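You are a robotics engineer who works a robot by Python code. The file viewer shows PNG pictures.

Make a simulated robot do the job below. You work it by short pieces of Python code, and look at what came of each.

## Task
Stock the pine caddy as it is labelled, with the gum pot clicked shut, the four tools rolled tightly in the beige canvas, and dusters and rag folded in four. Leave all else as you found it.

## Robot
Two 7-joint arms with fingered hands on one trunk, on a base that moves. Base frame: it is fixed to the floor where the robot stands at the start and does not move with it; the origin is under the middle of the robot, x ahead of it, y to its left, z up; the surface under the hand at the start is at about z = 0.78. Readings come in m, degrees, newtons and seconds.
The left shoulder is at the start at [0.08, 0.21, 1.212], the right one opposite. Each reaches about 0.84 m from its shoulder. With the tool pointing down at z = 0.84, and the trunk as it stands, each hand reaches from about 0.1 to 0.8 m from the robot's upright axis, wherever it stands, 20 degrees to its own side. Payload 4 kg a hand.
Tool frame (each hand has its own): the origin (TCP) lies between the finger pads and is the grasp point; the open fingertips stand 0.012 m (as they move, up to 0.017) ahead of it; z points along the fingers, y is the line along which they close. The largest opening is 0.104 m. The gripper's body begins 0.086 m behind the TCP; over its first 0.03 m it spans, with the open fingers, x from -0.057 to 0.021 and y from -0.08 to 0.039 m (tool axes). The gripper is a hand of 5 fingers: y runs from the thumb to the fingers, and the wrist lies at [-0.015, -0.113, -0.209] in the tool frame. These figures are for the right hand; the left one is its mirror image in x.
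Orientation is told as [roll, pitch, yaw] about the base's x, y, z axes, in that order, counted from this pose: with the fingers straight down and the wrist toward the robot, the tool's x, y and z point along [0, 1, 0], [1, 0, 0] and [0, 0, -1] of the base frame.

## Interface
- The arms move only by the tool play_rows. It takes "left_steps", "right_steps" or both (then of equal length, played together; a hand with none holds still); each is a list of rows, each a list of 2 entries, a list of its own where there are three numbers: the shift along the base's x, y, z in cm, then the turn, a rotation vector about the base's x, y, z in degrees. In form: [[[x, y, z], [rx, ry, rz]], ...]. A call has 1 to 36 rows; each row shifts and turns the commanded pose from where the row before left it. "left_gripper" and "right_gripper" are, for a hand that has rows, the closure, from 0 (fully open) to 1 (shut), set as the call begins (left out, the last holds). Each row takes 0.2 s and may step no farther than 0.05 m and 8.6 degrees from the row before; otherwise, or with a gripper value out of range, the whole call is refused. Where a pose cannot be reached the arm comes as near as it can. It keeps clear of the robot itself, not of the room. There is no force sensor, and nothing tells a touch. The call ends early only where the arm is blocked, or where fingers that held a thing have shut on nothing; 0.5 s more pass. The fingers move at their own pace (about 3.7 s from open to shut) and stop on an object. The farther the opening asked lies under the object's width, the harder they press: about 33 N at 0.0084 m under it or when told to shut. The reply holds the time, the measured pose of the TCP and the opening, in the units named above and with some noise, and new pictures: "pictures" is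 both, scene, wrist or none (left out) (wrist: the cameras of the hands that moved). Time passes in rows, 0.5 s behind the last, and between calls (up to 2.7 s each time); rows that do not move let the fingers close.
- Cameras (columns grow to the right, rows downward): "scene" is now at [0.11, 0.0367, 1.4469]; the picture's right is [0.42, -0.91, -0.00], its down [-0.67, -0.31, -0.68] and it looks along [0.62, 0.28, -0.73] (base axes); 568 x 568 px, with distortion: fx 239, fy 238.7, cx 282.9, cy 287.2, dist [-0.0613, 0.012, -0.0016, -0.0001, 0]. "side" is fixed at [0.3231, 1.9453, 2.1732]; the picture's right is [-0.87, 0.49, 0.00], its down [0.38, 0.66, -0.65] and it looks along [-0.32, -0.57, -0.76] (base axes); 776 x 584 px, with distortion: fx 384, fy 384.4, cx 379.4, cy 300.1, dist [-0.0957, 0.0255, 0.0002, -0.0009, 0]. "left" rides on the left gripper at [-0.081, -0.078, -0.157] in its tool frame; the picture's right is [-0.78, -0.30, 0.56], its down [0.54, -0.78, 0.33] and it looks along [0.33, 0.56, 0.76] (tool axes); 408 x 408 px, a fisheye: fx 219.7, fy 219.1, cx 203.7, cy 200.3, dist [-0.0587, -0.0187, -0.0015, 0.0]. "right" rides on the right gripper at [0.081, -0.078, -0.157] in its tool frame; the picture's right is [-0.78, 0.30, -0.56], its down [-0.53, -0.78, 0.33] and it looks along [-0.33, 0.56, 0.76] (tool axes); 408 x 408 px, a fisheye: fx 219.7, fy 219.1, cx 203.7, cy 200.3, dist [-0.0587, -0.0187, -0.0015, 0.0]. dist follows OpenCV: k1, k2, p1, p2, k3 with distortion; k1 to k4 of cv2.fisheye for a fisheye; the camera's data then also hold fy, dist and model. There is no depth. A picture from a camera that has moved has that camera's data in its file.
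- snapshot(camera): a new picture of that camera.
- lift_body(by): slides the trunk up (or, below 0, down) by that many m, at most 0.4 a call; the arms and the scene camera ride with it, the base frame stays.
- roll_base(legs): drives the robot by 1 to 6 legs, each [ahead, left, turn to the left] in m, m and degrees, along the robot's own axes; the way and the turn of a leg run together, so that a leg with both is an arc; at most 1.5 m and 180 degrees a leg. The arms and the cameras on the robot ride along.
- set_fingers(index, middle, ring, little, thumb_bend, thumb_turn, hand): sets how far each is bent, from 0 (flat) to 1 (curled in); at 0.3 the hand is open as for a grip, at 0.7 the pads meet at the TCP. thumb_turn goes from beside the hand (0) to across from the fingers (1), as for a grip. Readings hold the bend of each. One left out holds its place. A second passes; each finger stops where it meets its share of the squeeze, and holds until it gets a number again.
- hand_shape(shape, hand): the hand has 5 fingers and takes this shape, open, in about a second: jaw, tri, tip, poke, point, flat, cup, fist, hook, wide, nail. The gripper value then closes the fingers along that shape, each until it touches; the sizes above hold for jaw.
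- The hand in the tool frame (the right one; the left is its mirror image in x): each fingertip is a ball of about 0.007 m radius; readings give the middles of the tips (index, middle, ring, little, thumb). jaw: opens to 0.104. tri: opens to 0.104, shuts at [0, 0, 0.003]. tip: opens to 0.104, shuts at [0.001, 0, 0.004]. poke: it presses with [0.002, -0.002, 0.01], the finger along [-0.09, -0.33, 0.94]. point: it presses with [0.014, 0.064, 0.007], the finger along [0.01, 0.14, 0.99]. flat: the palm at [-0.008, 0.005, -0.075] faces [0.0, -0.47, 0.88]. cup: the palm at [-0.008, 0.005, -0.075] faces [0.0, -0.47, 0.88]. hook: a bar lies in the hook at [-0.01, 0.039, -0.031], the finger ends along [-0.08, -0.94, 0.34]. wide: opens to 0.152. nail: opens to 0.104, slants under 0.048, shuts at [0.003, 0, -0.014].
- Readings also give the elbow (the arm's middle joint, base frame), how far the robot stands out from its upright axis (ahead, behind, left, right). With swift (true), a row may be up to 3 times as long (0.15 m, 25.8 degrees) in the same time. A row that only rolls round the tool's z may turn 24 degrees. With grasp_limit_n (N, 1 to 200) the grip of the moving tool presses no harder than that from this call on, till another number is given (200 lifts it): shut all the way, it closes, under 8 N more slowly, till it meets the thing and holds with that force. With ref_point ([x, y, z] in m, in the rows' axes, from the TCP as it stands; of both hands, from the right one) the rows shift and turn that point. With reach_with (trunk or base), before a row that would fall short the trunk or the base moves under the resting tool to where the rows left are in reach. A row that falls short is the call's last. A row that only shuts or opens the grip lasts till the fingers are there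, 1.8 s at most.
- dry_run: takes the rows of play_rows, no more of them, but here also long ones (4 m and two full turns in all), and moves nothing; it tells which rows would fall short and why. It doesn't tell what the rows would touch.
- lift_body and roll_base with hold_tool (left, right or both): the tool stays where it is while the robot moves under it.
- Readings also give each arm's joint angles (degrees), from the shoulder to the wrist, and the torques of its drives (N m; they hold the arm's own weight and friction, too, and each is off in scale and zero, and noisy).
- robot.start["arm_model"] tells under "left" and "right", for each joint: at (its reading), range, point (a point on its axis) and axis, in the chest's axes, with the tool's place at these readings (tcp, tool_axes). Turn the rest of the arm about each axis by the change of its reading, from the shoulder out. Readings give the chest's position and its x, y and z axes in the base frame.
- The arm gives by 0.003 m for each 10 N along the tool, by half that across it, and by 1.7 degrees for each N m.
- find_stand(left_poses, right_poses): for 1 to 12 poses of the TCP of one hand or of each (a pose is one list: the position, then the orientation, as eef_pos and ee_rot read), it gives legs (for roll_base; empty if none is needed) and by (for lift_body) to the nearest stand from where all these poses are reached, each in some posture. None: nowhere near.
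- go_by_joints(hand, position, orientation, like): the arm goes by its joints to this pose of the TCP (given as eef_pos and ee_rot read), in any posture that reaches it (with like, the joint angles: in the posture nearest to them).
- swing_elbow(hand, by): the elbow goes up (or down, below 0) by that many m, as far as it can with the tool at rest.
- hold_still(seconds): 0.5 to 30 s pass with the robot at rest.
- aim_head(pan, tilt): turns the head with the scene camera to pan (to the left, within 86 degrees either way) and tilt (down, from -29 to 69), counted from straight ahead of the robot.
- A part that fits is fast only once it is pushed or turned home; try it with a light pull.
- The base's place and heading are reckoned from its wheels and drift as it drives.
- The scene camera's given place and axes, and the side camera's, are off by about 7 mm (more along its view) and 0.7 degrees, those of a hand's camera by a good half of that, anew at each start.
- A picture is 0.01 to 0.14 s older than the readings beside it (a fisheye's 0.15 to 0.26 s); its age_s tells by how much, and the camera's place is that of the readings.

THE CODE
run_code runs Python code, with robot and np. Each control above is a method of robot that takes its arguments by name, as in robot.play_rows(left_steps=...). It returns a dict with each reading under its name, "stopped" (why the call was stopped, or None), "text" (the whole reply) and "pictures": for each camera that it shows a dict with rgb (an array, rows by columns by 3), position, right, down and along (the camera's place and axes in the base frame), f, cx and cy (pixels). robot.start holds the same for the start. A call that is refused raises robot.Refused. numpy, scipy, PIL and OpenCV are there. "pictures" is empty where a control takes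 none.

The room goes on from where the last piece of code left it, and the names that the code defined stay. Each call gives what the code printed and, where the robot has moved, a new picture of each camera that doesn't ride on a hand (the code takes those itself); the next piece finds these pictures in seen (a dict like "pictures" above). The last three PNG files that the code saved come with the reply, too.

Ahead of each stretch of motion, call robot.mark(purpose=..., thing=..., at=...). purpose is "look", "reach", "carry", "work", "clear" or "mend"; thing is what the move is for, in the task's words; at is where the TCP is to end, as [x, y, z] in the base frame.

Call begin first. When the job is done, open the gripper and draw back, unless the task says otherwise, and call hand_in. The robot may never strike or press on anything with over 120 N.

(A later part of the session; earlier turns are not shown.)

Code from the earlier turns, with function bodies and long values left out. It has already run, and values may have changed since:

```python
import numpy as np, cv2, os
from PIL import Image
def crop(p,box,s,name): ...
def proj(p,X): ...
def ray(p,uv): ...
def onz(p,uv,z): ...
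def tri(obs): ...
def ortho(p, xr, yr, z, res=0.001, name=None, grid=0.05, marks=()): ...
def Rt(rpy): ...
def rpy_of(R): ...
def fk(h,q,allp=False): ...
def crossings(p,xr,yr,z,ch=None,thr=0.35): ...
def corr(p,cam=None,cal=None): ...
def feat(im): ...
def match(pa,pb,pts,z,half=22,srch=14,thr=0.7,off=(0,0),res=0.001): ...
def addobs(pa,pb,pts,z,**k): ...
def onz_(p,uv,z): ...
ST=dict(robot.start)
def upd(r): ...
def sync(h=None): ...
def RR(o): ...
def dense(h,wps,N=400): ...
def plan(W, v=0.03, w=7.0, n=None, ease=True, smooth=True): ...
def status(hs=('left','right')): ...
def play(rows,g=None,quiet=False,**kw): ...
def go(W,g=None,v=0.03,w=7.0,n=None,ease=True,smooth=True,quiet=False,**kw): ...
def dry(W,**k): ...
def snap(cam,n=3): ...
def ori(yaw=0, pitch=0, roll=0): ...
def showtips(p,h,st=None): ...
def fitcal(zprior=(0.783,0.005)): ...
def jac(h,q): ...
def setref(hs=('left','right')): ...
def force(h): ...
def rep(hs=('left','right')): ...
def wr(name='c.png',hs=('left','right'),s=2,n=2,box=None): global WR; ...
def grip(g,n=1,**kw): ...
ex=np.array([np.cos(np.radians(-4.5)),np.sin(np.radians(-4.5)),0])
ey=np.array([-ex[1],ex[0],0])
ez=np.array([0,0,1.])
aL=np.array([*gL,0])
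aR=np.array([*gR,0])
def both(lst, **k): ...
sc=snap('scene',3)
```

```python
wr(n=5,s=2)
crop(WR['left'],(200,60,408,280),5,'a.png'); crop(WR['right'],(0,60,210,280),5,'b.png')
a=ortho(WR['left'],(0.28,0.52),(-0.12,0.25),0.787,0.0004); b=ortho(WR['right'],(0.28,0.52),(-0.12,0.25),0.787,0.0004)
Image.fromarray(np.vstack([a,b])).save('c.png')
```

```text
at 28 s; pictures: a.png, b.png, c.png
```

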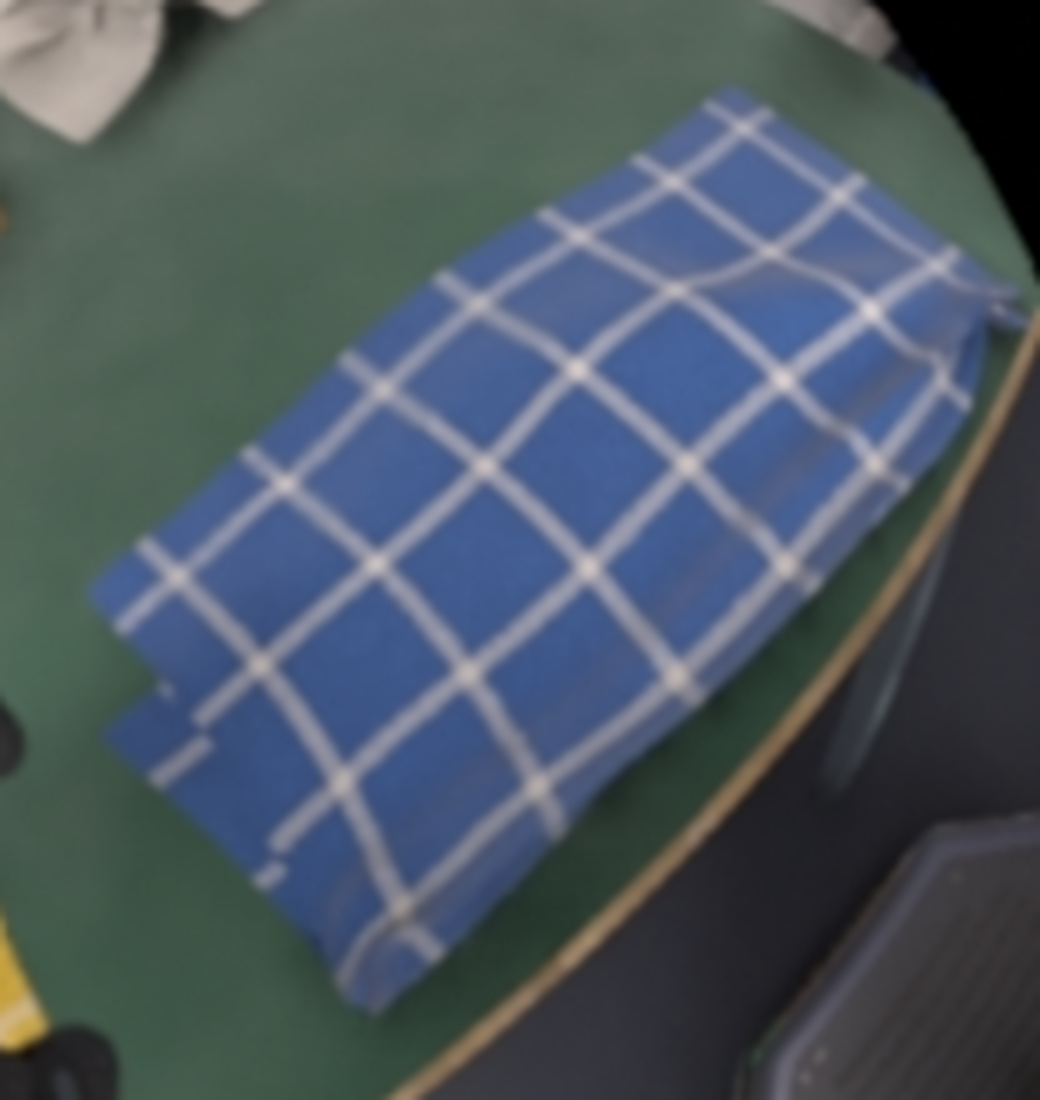

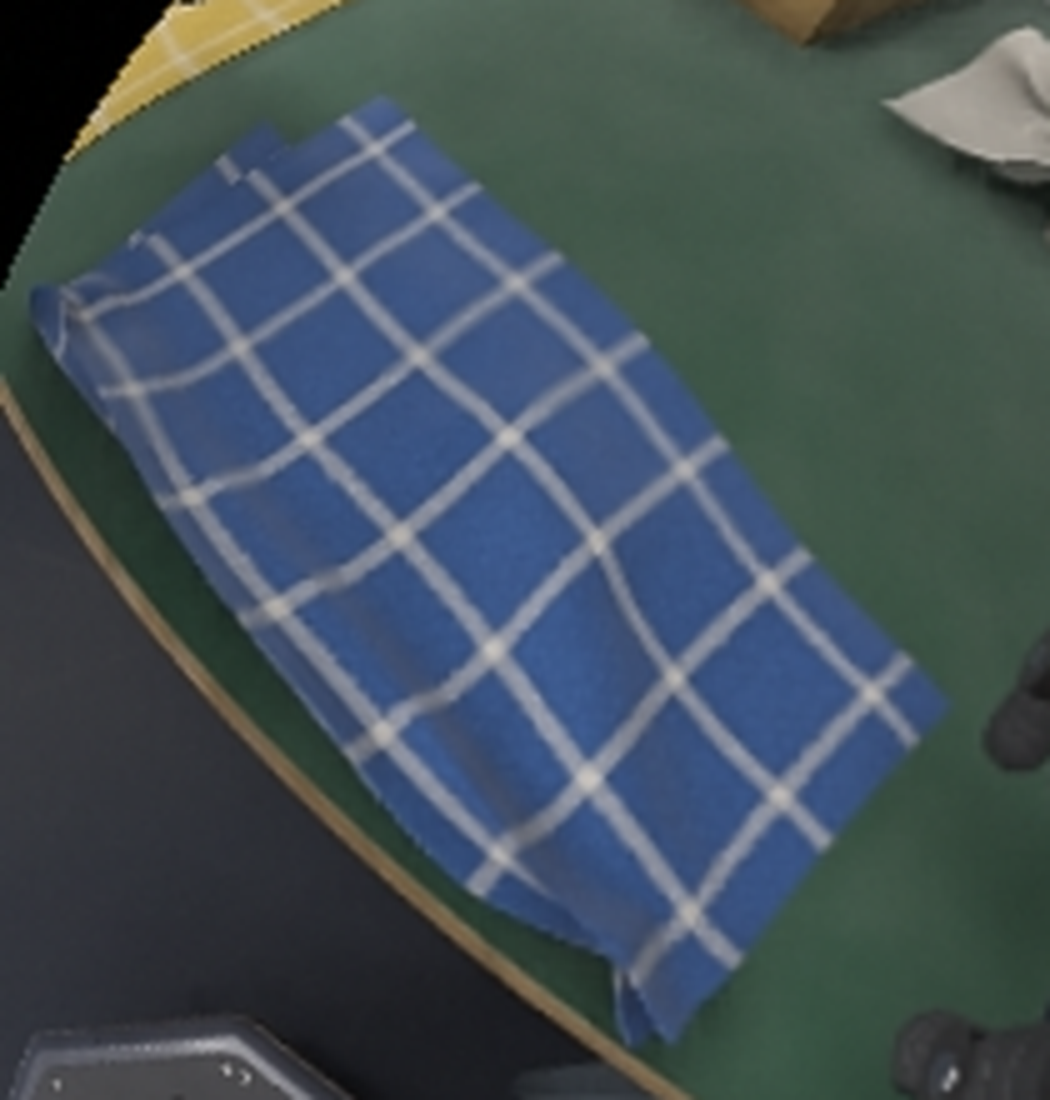

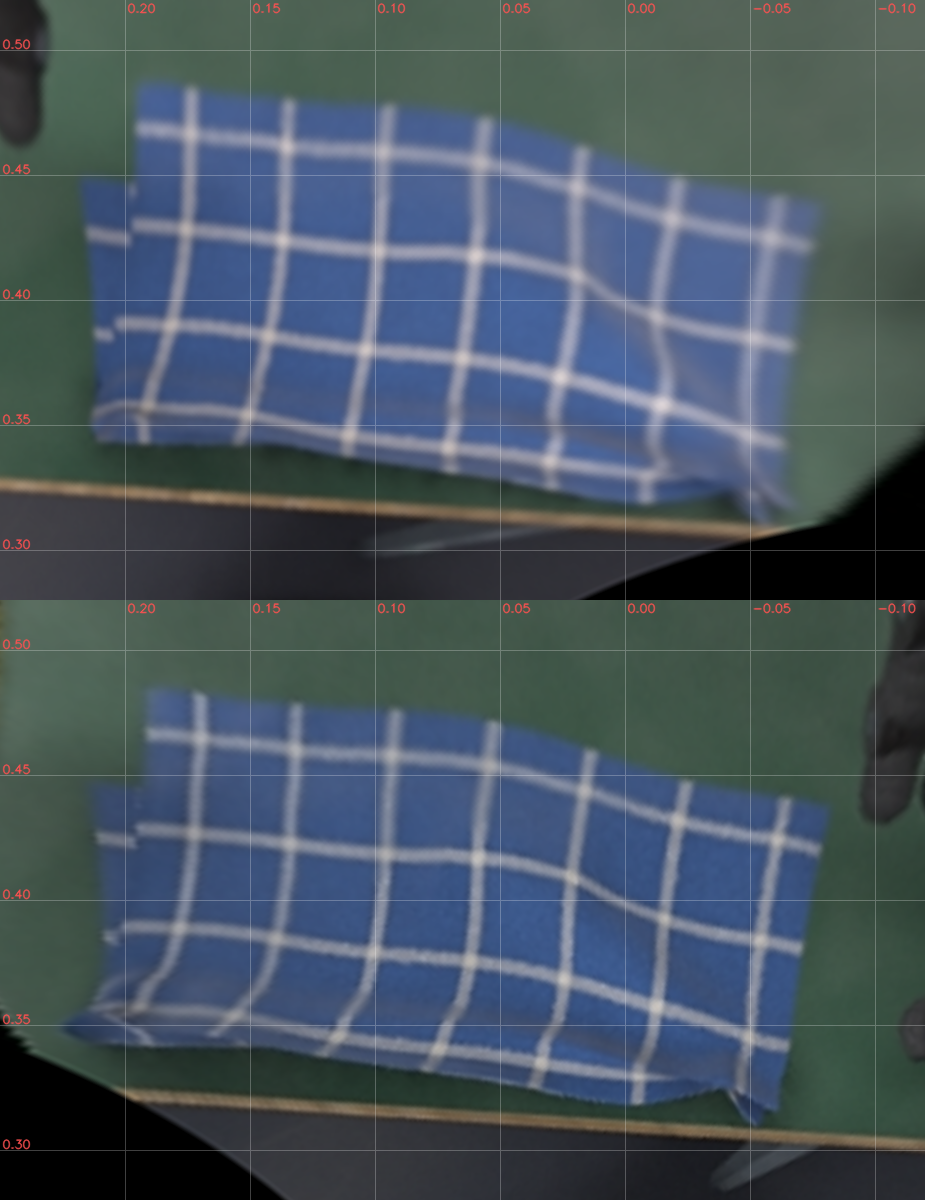

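```python
def rot2(a): a=np.radians(a); return np.array([[np.cos(a),-np.sin(a)],[np.sin(a),np.cos(a)]])
def P3(xy,z): return np.array([xy[0],xy[1],z])
cL=np.array([0.486,0.194]); cR=np.array([0.439,-0.081])
gL=np.array([0.465,0.175]); gR=np.array([0.421,-0.056])
oL=ori(-35,0,0); oR=ori(22,0,0)
robot.mark(purpose='mend',thing='blue duster',at=[*gL,0.79])
go({'left':[(P3(gL+[-0.02,0.015],0.85),ori(-30)),(P3(gL,0.812),oL)],'right':[(P3(gR+[-0.015,-0.005],0.85),ori(18)),(P3(gR,0.812),oR)]},g={'left':0.77,'right':0.77},v=0.018)
wr()
def tipsw(h):
    return np.array(ST[h+'_eef_pos'])+np.array(ST[h+'_fingertips'])@Rt(ST[h+'_ee_rot']).T
mk=list(tipsw('left')[[0,1,4]])+list(tipsw('right')[[0,1,4]])
print(np.round(mk,4))
a=ortho(WR['left'],(0.36,0.52),(0.08,0.25),0.785,0.0003,None,0.01,mk); b=ortho(WR['right'],(0.34,0.50),(-0.12,0.05),0.785,0.0003,None,0.01,mk)
Image.fromarray(np.hstack([a[:530],b[:530]])).save('a.png')
```

```text
left pos [0.4633, 0.1748, 0.8124] rot [0.0, 0.0, -34.8] gap 0.0245 err mm [-1.7 -0.2  0.4] q [-43.2, 13.3, 59.2, 100.0, 17.3, -83.3, -50.9] tq [0.11, 5.24, -0.65, 5.92, 0.69, 0.51, -0.02]
right pos [0.4193, -0.0566, 0.8128] rot [0.2, 0.0, 21.9] gap 0.0241 err mm [-1.7 -0.6  0.8] q [23.3, -0.8, -44.9, 108.2, -0.2, -70.5, -0.4] tq [-0.55, 3.77, -0.47, 5.98, -0.04, 0.74, -0.04]
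[[ 0.4748  0.1594  0.8087]
 [ 0.4859  0.1731  0.8086]
 [ 0.4474  0.1862  0.8096]
 [ 0.4349 -0.0442  0.8088]
 [ 0.4412 -0.0592  0.8094]
 [ 0.401  -0.0635  0.8104]]
at 32 s; pictures: scene, side, c.png, a.png
```

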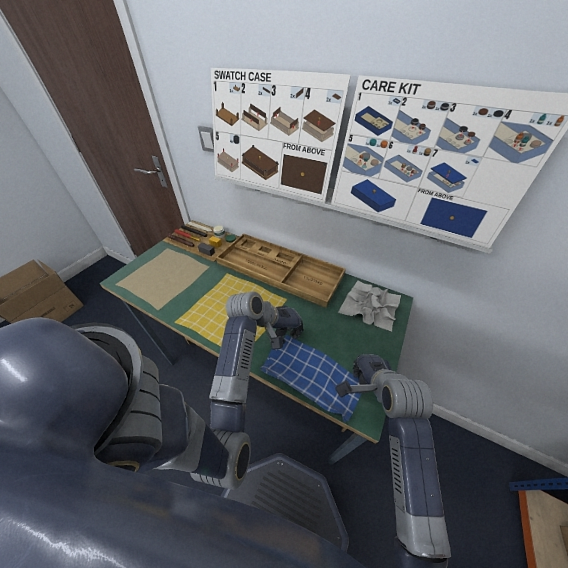

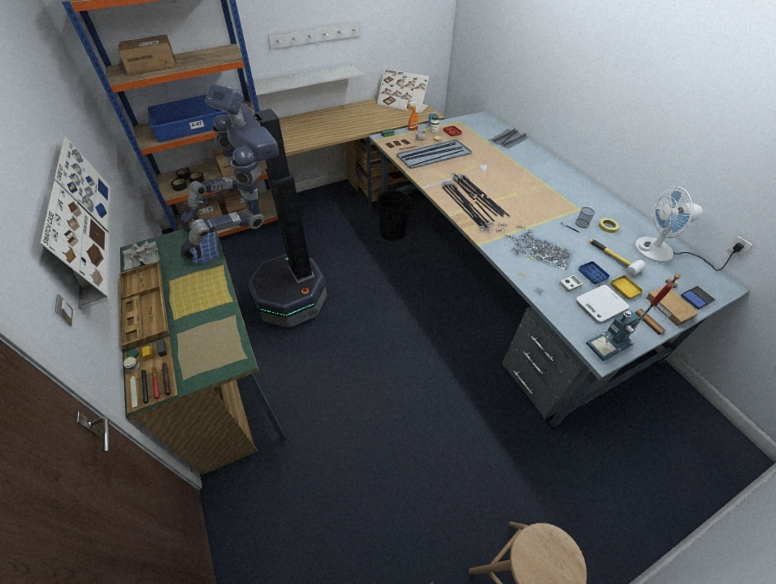

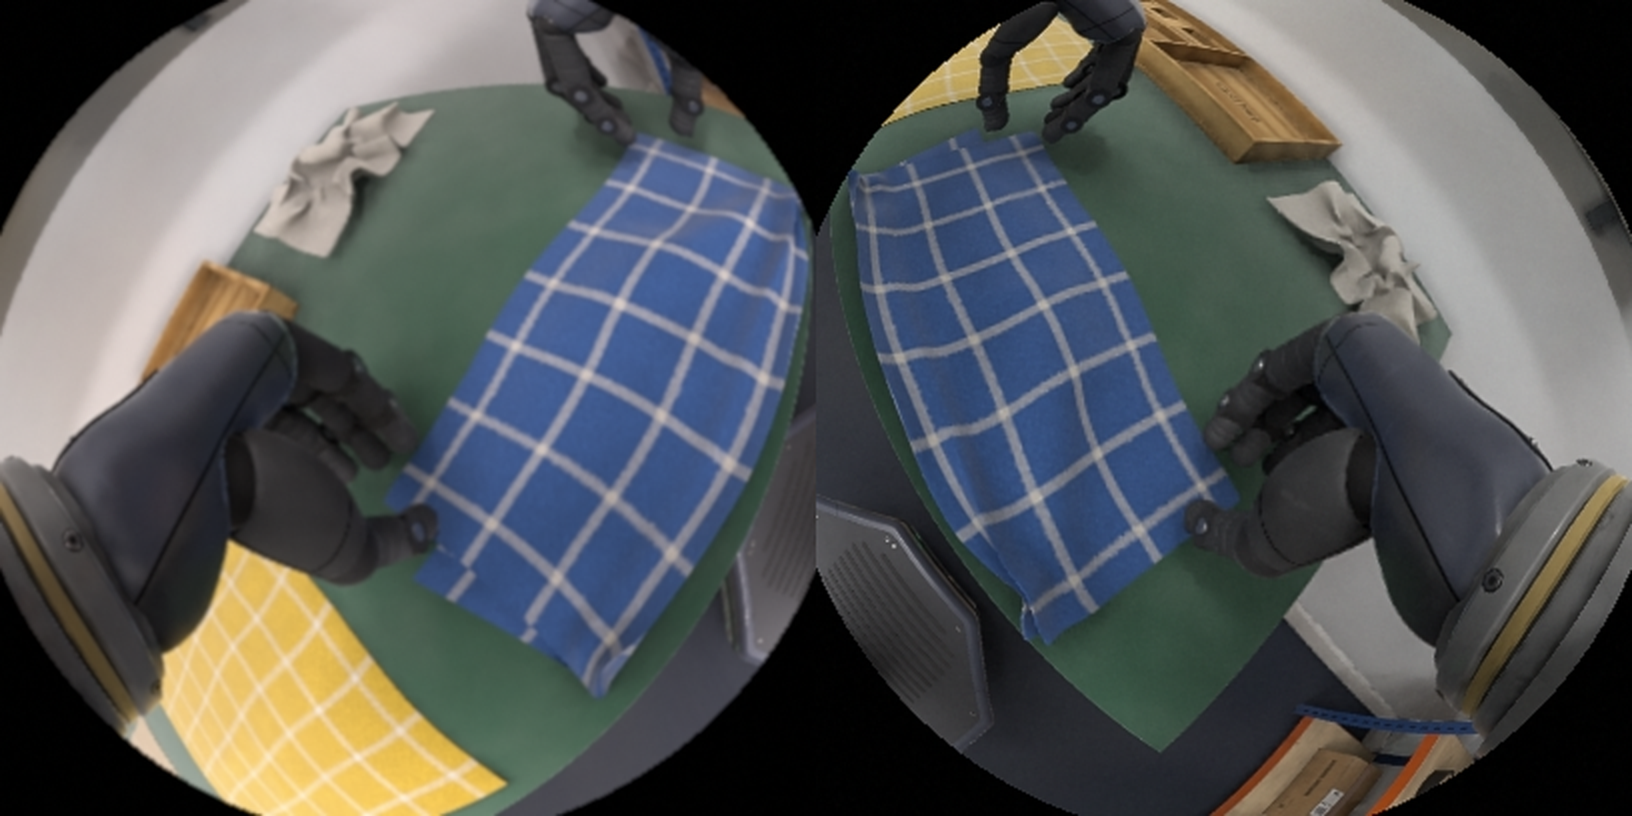

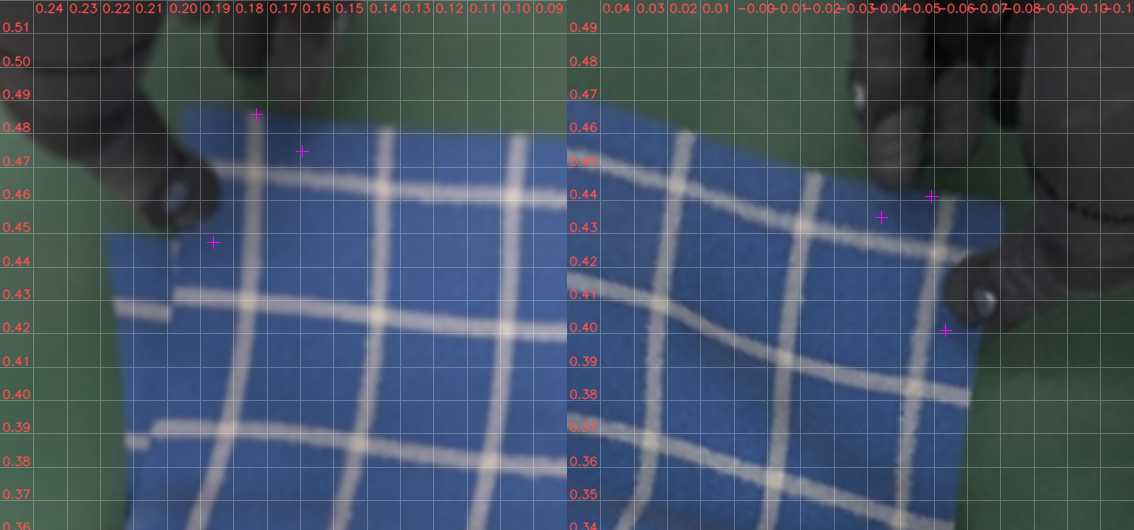

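```python
gL=np.array([0.472,0.172]); oL=ori(-50,0,0); gR=np.array([0.423,-0.057])
go({'left':[(P3(gL,0.80),oL)],'right':[(P3(gR,0.80),oR)]},v=0.008,quiet=True); setref()
go({'left':[(P3(gL,0.7905),oL)],'right':[(P3(gR,0.7905),oR)]},v=0.005,quiet=True); rep()
grip({'left':1,'right':1},1,grasp_limit_n=12); rep()
wr('a.png')
go({'left':[(P3(gL,0.83),oL)],'right':[(P3(gR,0.83),oR)]},v=0.012,quiet=True); rep()
wr()
```

```text
l cmd z 0.7905 err [-1.6 -0.4  1.8] F [0.3 0.5 2.9] gap 0.0248 tipz [  3.7   3.8   0.2 -12.4   2.8] tipy [ 18.2  19.5  20.2  21.6 -19.6]
r cmd z 0.7905 err [-1.5 -0.1  2.6] F [-0.2  0.4  3.7] gap 0.0241 tipz [  4.    3.4   0.2 -11.6   2.4] tipy [ 19.1  19.3  20.5  22.6 -19.6]
l cmd z 0.7905 err [-0.7 -1.9  2.6] F [ 0.8 -2.1  3.9] gap 0.0 tipz [  3.6   5.    0.1 -11.9   0.8] tipy [9.7 2.3 0.9 1.9 2.3]
r cmd z 0.7905 err [-0.9  0.3  3.8] F [1.4 1.5 5.7] gap 0.0 tipz [  4.2   5.1  -0.1 -12.4   4.4] tipy [10.7  4.9  0.4  3.  -1.8]
l cmd z 0.8300 err [-1.9 -0.3  0.2] F [-0.1 -0.1 -0.5] gap 0.0 tipz [  4.5   2.9   0.5 -11.8   0.6] tipy [11.  -0.5  4.3  5.   3.3]
r cmd z 0.8300 err [-2.1 -0.3  0.4] F [-0.8 -0.1  0.2] gap 0.0 tipz [  4.7   2.9  -0.3 -11.5   2.1] tipy [9.6 0.6 0.4 1.4 3.7]
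at 38 s; pictures: scene, side, a.png, c.png
```

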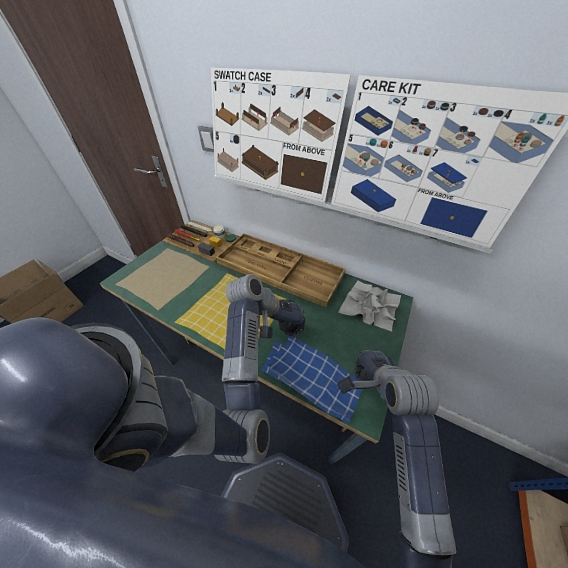

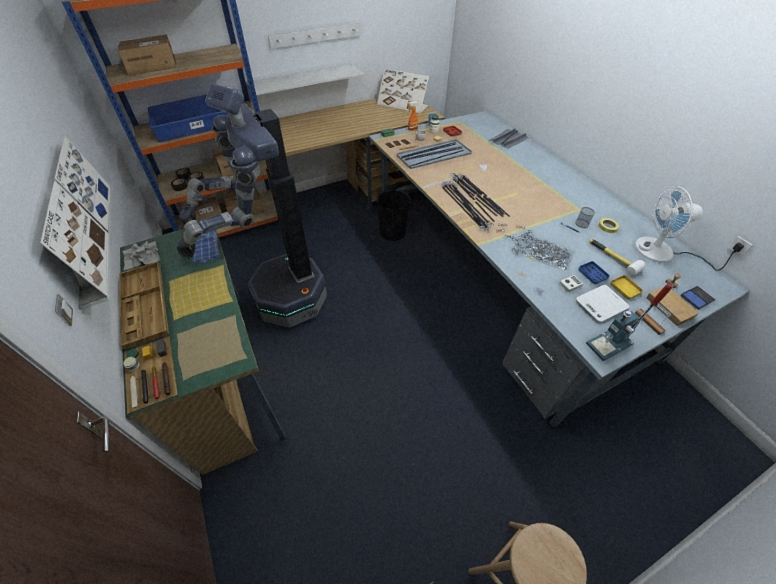

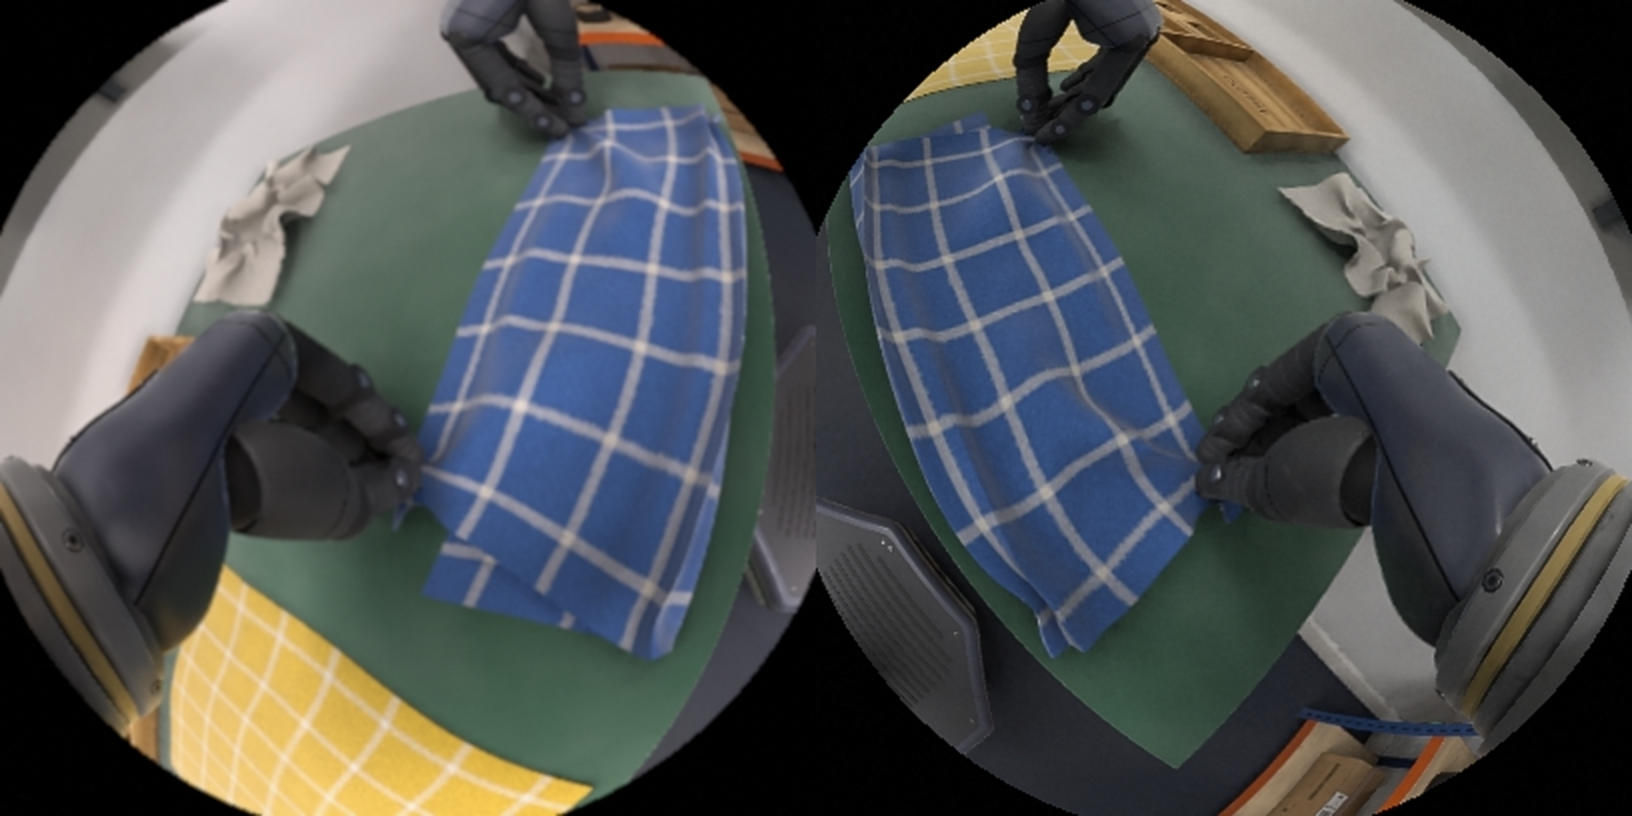

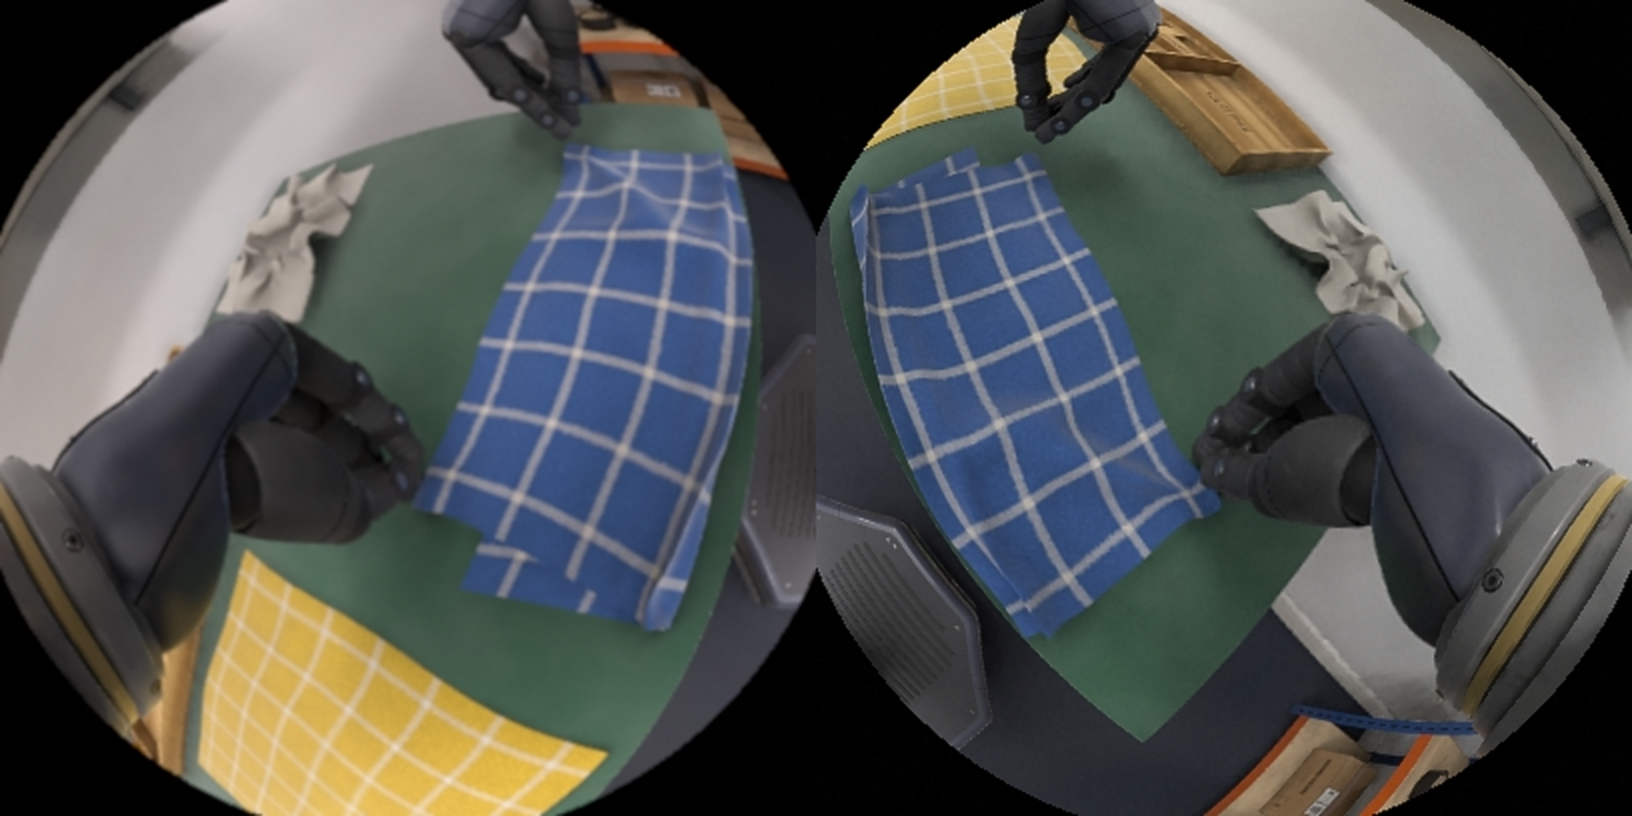

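```python
print(ST['left_fingertips'],ST['left_bend']); print(ST['right_fingertips'],ST['right_bend'])
im=Image.open('a.png'); 
a=im.crop((420,0,660,180)).resize((960,720),Image.LANCZOS); b=im.crop((960,0,1200,180)).resize((960,720),Image.LANCZOS)
Image.fromarray(np.hstack([np.array(a),np.array(b)])).save('b.png')
wr(n=3)
mk=list(tipsw('left')[[0,1,4]])+list(tipsw('right')[[0,1,4]])
a=ortho(WR['left'],(0.30,0.52),(-0.12,0.25),0.786,0.0004,None,0.05,mk); b=ortho(WR['right'],(0.30,0.52),(-0.12,0.25),0.786,0.0004,None,0.05,mk)
Image.fromarray(np.vstack([a,b])).save('c.png')
```

```text
[[-0.0056, 0.011, 0.0045], [0.0111, -0.0005, 0.0029], [0.0276, 0.0043, 0.0005], [0.0421, 0.005, -0.0118], [-0.0023, 0.0033, 0.0006]] [0.67, 0.72, 0.71, 0.71, 0.7, 1.0]
[[0.0073, 0.0096, 0.0047], [-0.011, 0.0006, 0.0029], [-0.0277, 0.0004, -0.0003], [-0.0428, 0.0014, -0.0115], [0.0002, 0.0037, 0.0021]] [0.67, 0.72, 0.72, 0.72, 0.7, 1.0]
at 38 s; pictures: b.png, c.png
```

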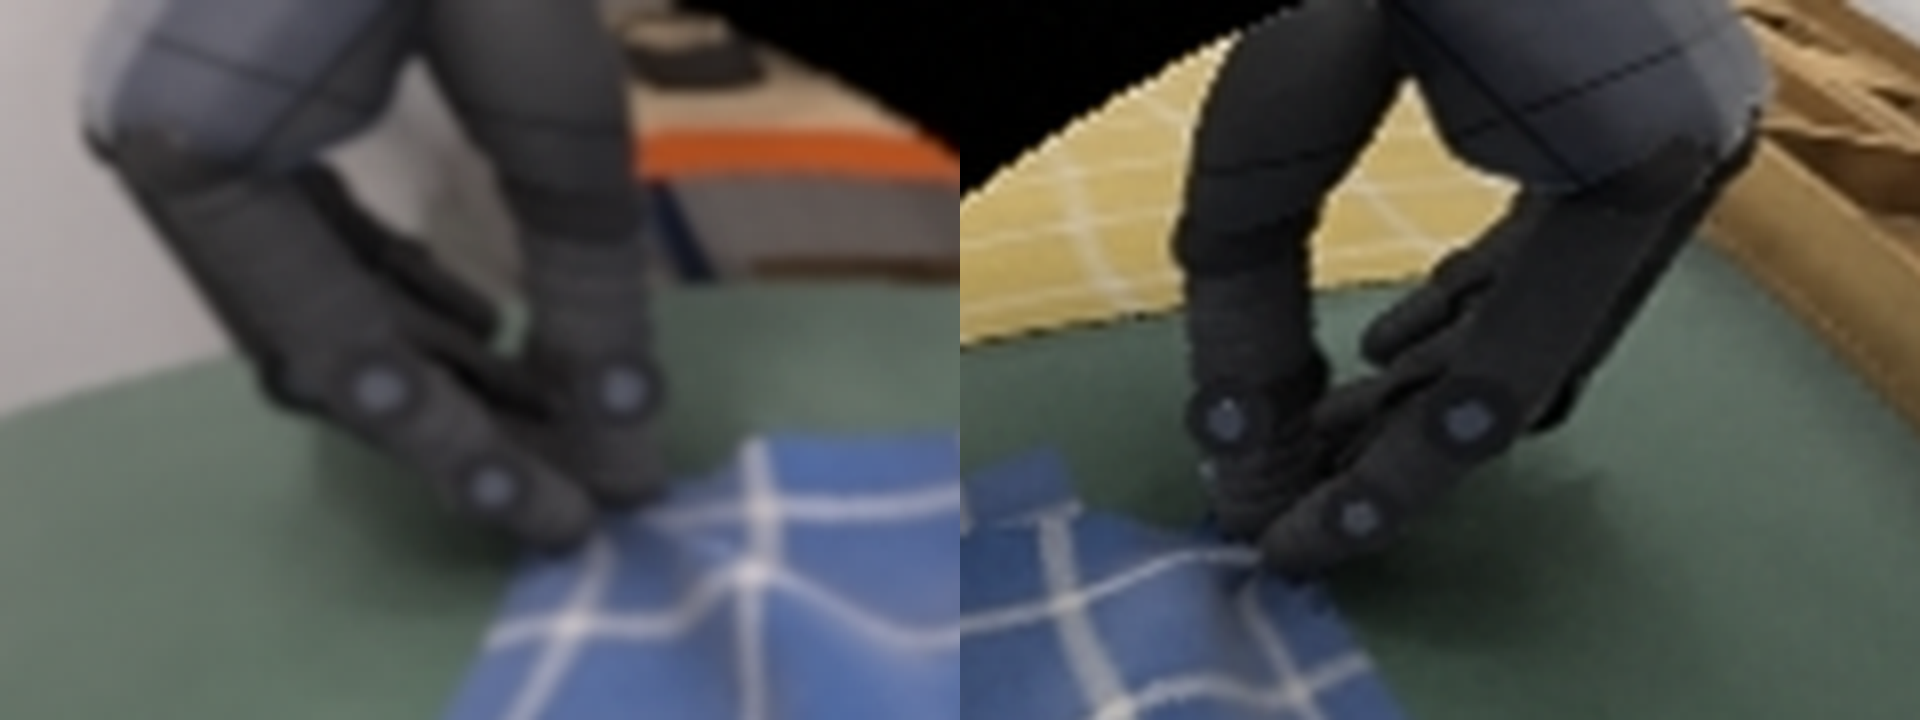

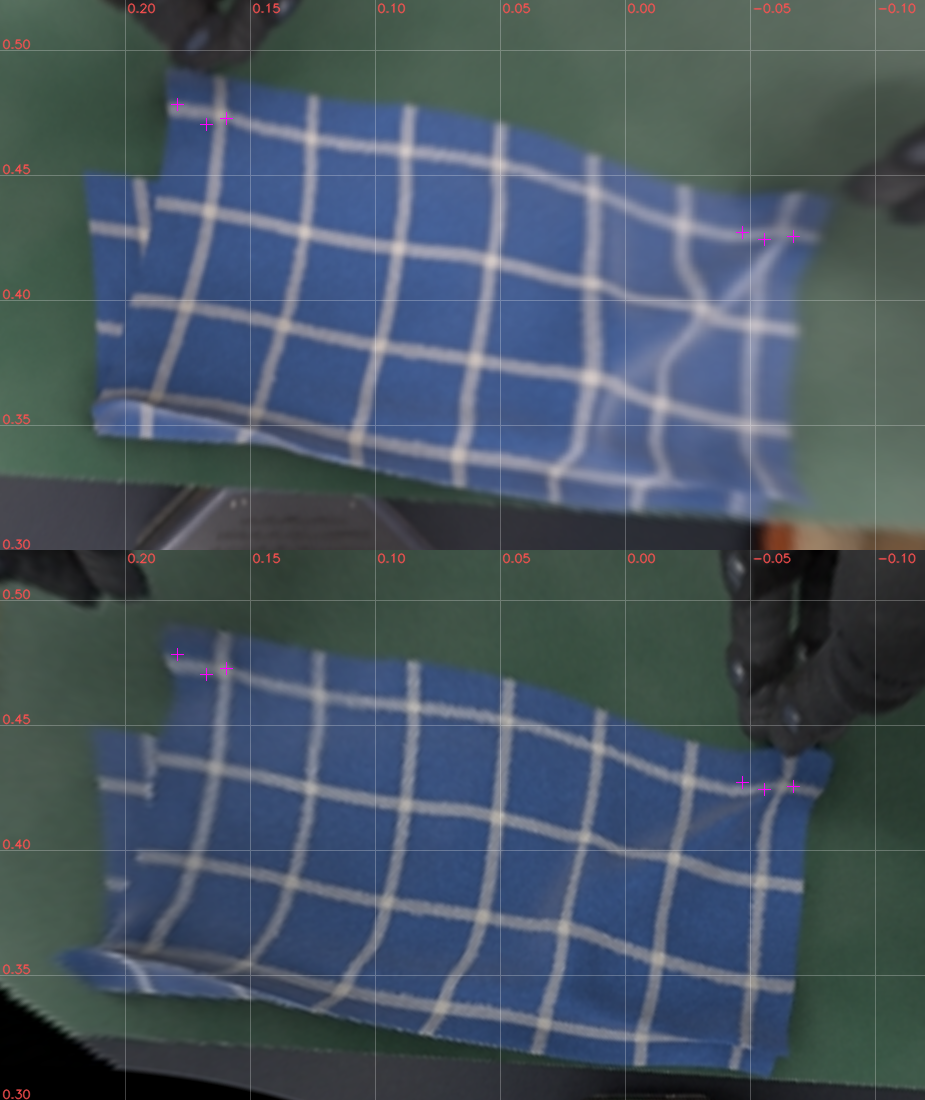

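```python
gL=np.array([0.470,0.149]); oL=ori(-80,0,0); gR=np.array([0.416,-0.047]); oR=ori(45,0,0)
robot.mark(purpose='mend',thing='blue duster',at=[*gL,0.79])
dry({'left':[(P3(gL,0.815),oL),(P3(gL,0.79),oL)],'right':[(P3(gR,0.815),oR),(P3(gR,0.79),oR)]})
go({'left':[(P3(gL,0.815),oL),(P3(gL,0.80),oL)],'right':[(P3(gR,0.815),oR),(P3(gR,0.80),oR)]},g={'left':0.6,'right':0.6},n=10,grasp_limit_n=200); setref()
go({'left':[(P3(gL,0.790),oL)],'right':[(P3(gR,0.790),oR)]},v=0.005,quiet=True); rep()
wr('a.png')
grip({'left':1,'right':1},1); rep()
wr('b.png')
go({'left':[(P3(gL,0.825),oL)],'right':[(P3(gR,0.825),oR)]},v=0.012,quiet=True); rep()
wr()
```

```text
every row is in reach
left fingertips at the last pose, as now bent (base frame): [[0.465, 0.137, 0.786], [0.48, 0.149, 0.787], [0.497, 0.149, 0.79], [0.511, 0.15, 0.802], [0.468, 0.147, 0.789]]
right fingertips at the last pose, as now bent (base frame): [[0.416, -0.036, 0.785], [0.423, -0.055, 0.787], [0.437, -0.065, 0.79], [0.448, -0.074, 0.802], [0.415, -0.047, 0.788]]
left pos [0.4684, 0.1487, 0.7998] rot [0.0, 0.1, -79.9] gap 0.0396 err mm [-1.6 -0.3 -0.2] q [-24.2, 28.6, 47.0, 79.8, 16.6, -105.1, -94.4] tq [-0.53, 9.08, -1.07, 5.19, 0.84, 0.0, 0.03]
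right pos [0.4142, -0.0472, 0.8003] rot [0.2, -0.1, 44.9] gap 0.0414 err mm [-1.8 -0.2  0.3] q [25.4, 2.0, -41.7, 103.8, 19.0, -72.4, -28.7] tq [-0.28, 3.82, -0.34, 5.9, 0.31, 0.76, -0.04]
l cmd z 0.7900 err [-1.4 -0.5  2.6] F [ 0.9 -0.7  3.4] gap 0.04 tipz [  4.2   3.7  -0.3 -11.9   2.7] tipy [ 28.8  28.3  27.4  30.5 -29.8]
r cmd z 0.7900 err [-1.5 -0.2  2.9] F [0.4 0.8 4.7] gap 0.0418 tipz [  4.2   4.   -0.1 -11.9   2.4] tipy [ 26.7  26.9  27.8  30.3 -29.1]
l cmd z 0.7900 err [-1.7 -0.9  0.4] F [ 0.1 -2.5  0.4] gap 0.0 tipz [  0.7  -0.1   0.6 -12.1  -5. ] tipy [ 6.  -5.   2.3  4.5 18.7]
r cmd z 0.7900 err [-0.7  0.2  2.8] F [1.9 1.7 4.2] gap 0.0086 tipz [  3.3   3.4   0.5 -12.1  -1. ] tipy [17.2 13.3 12.  13.1  6.7]
l cmd z 0.8250 err [-1.7 -0.5  0.2] F [-0.2 -0.6 -0.7] gap 0.0 tipz [ -0.1  -2.   -0.3 -12.2  -6.5] tipy [ 4.  -4.9  4.6  5.  19.9]
r cmd z 0.8250 err [-2.1  0.2  1. ] F [-0.3  0.6 -0.6] gap 0.0065 tipz [  2.9   3.7   1.1 -11.8  -1.2] tipy [15.9 11.3 10.8 12.   5.8]
at 46 s; pictures: scene, side, a.png, b.png, c.png
```

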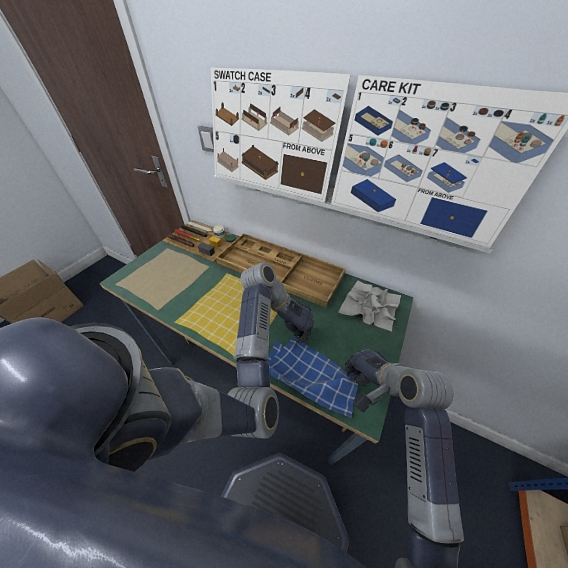

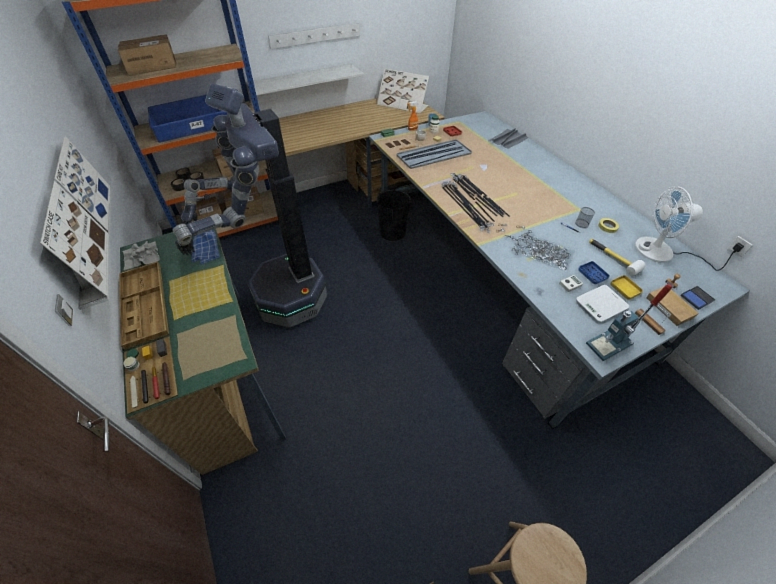

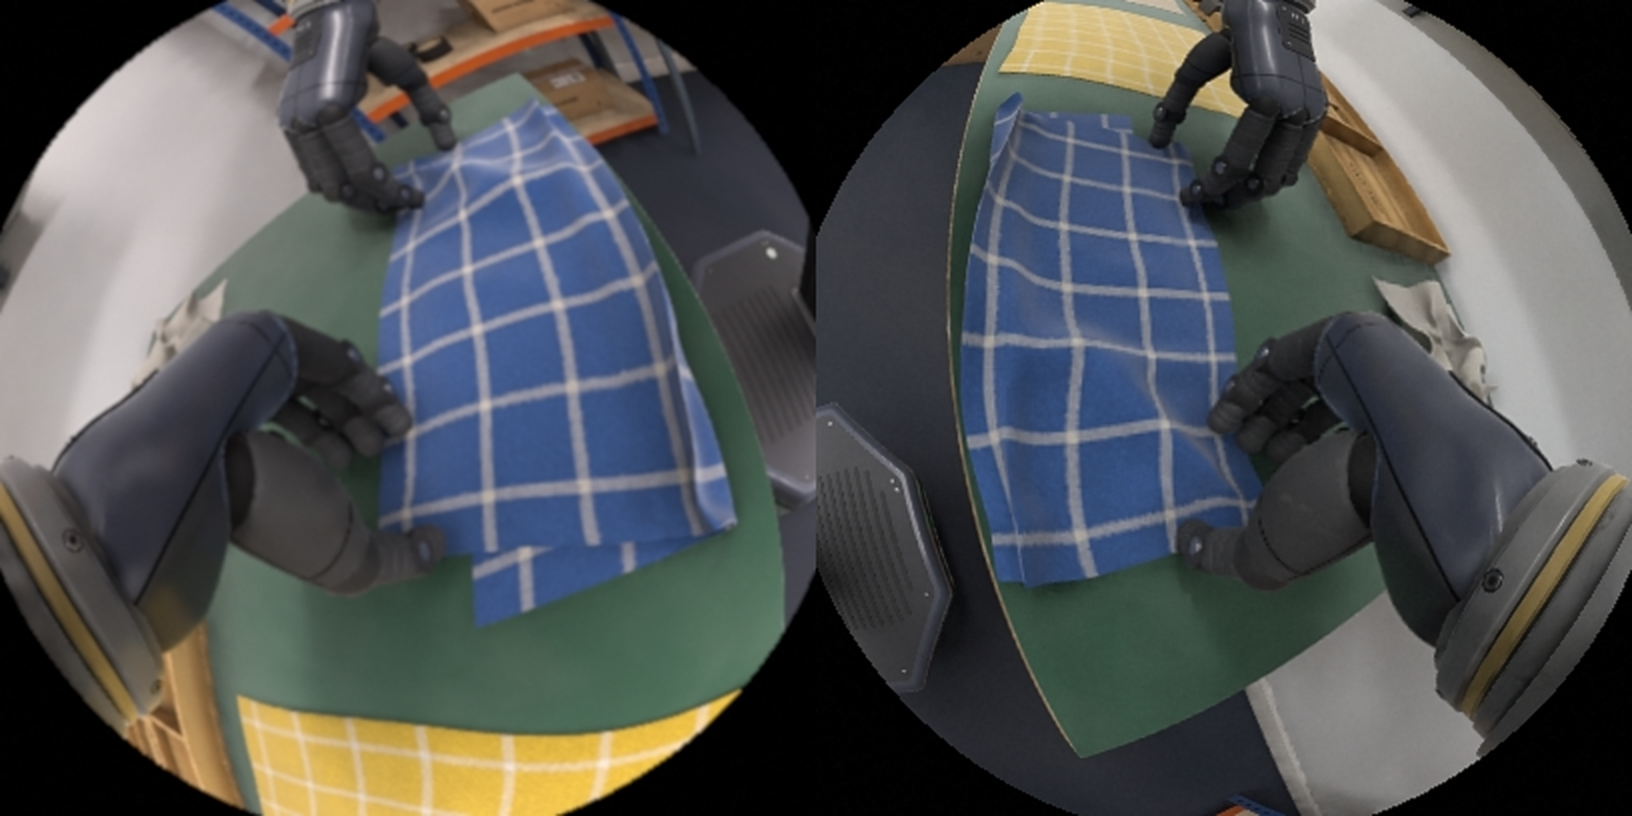

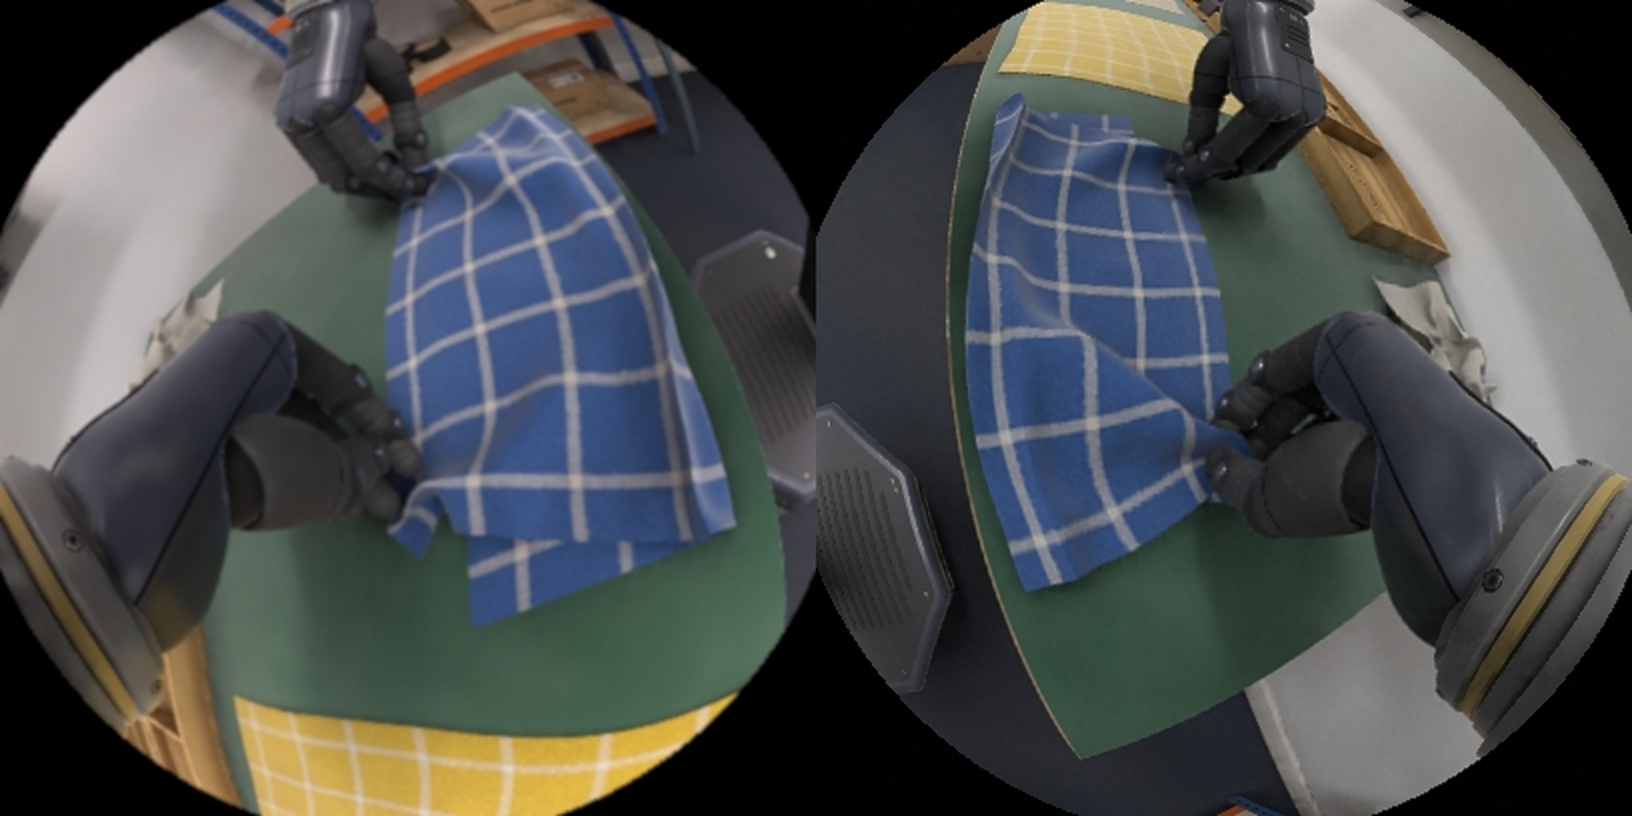

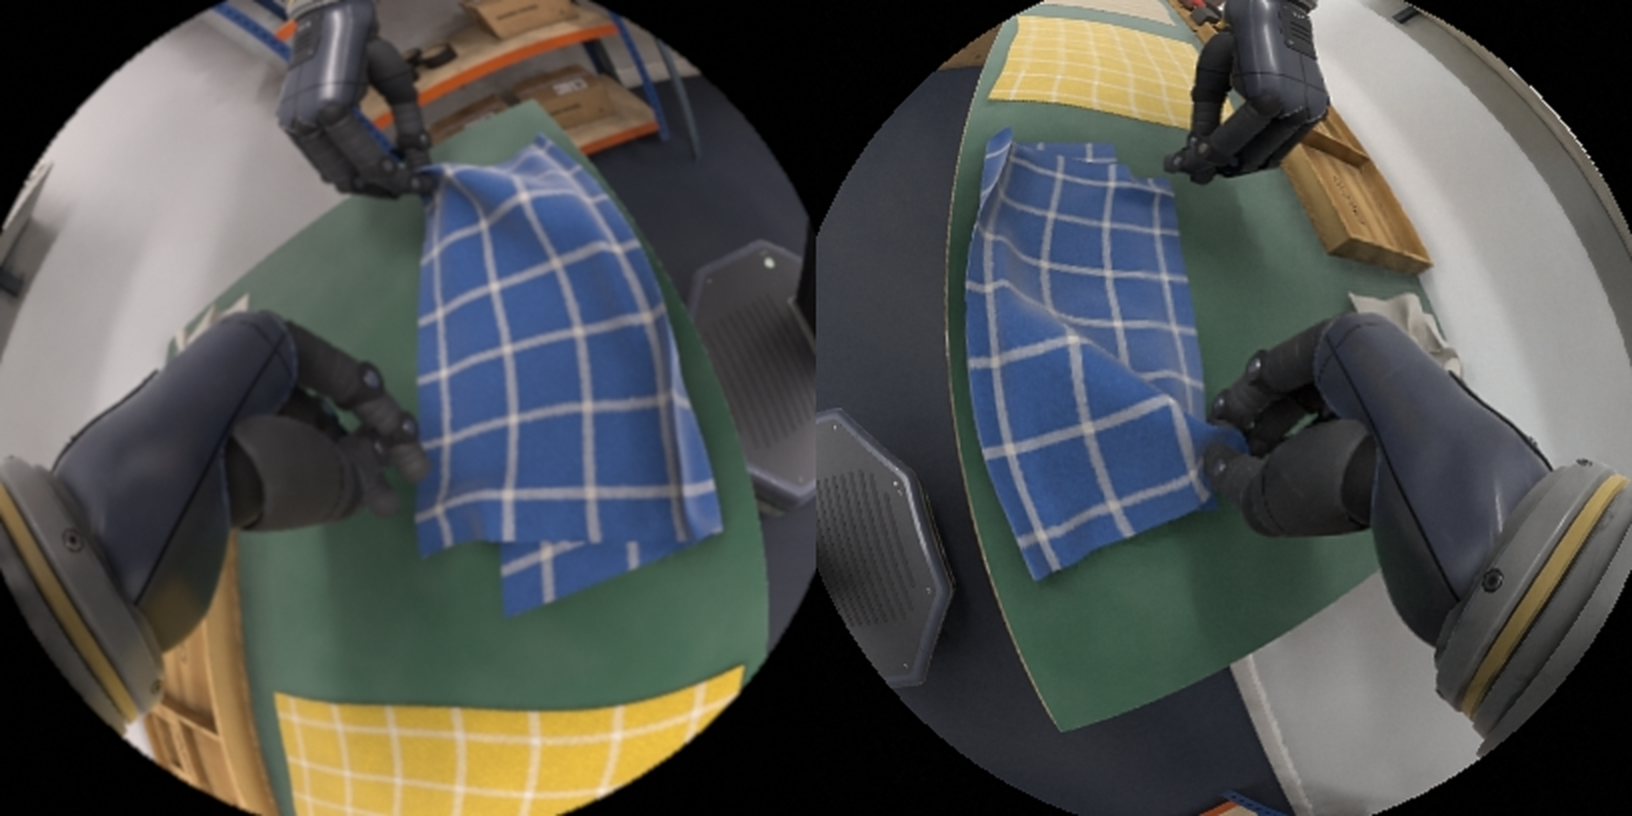

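```python
a=ortho(WR['left'],(0.30,0.52),(-0.12,0.25),0.786,0.0004,None,0.05); b=ortho(WR['right'],(0.30,0.52),(-0.12,0.25),0.786,0.0004,None,0.05)
Image.fromarray(np.vstack([a,b])).save('c.png')
crop(WR['left'],(170,30,330,160),7,'a.png')
```

```text
at 46 s; pictures: c.png, a.png
```

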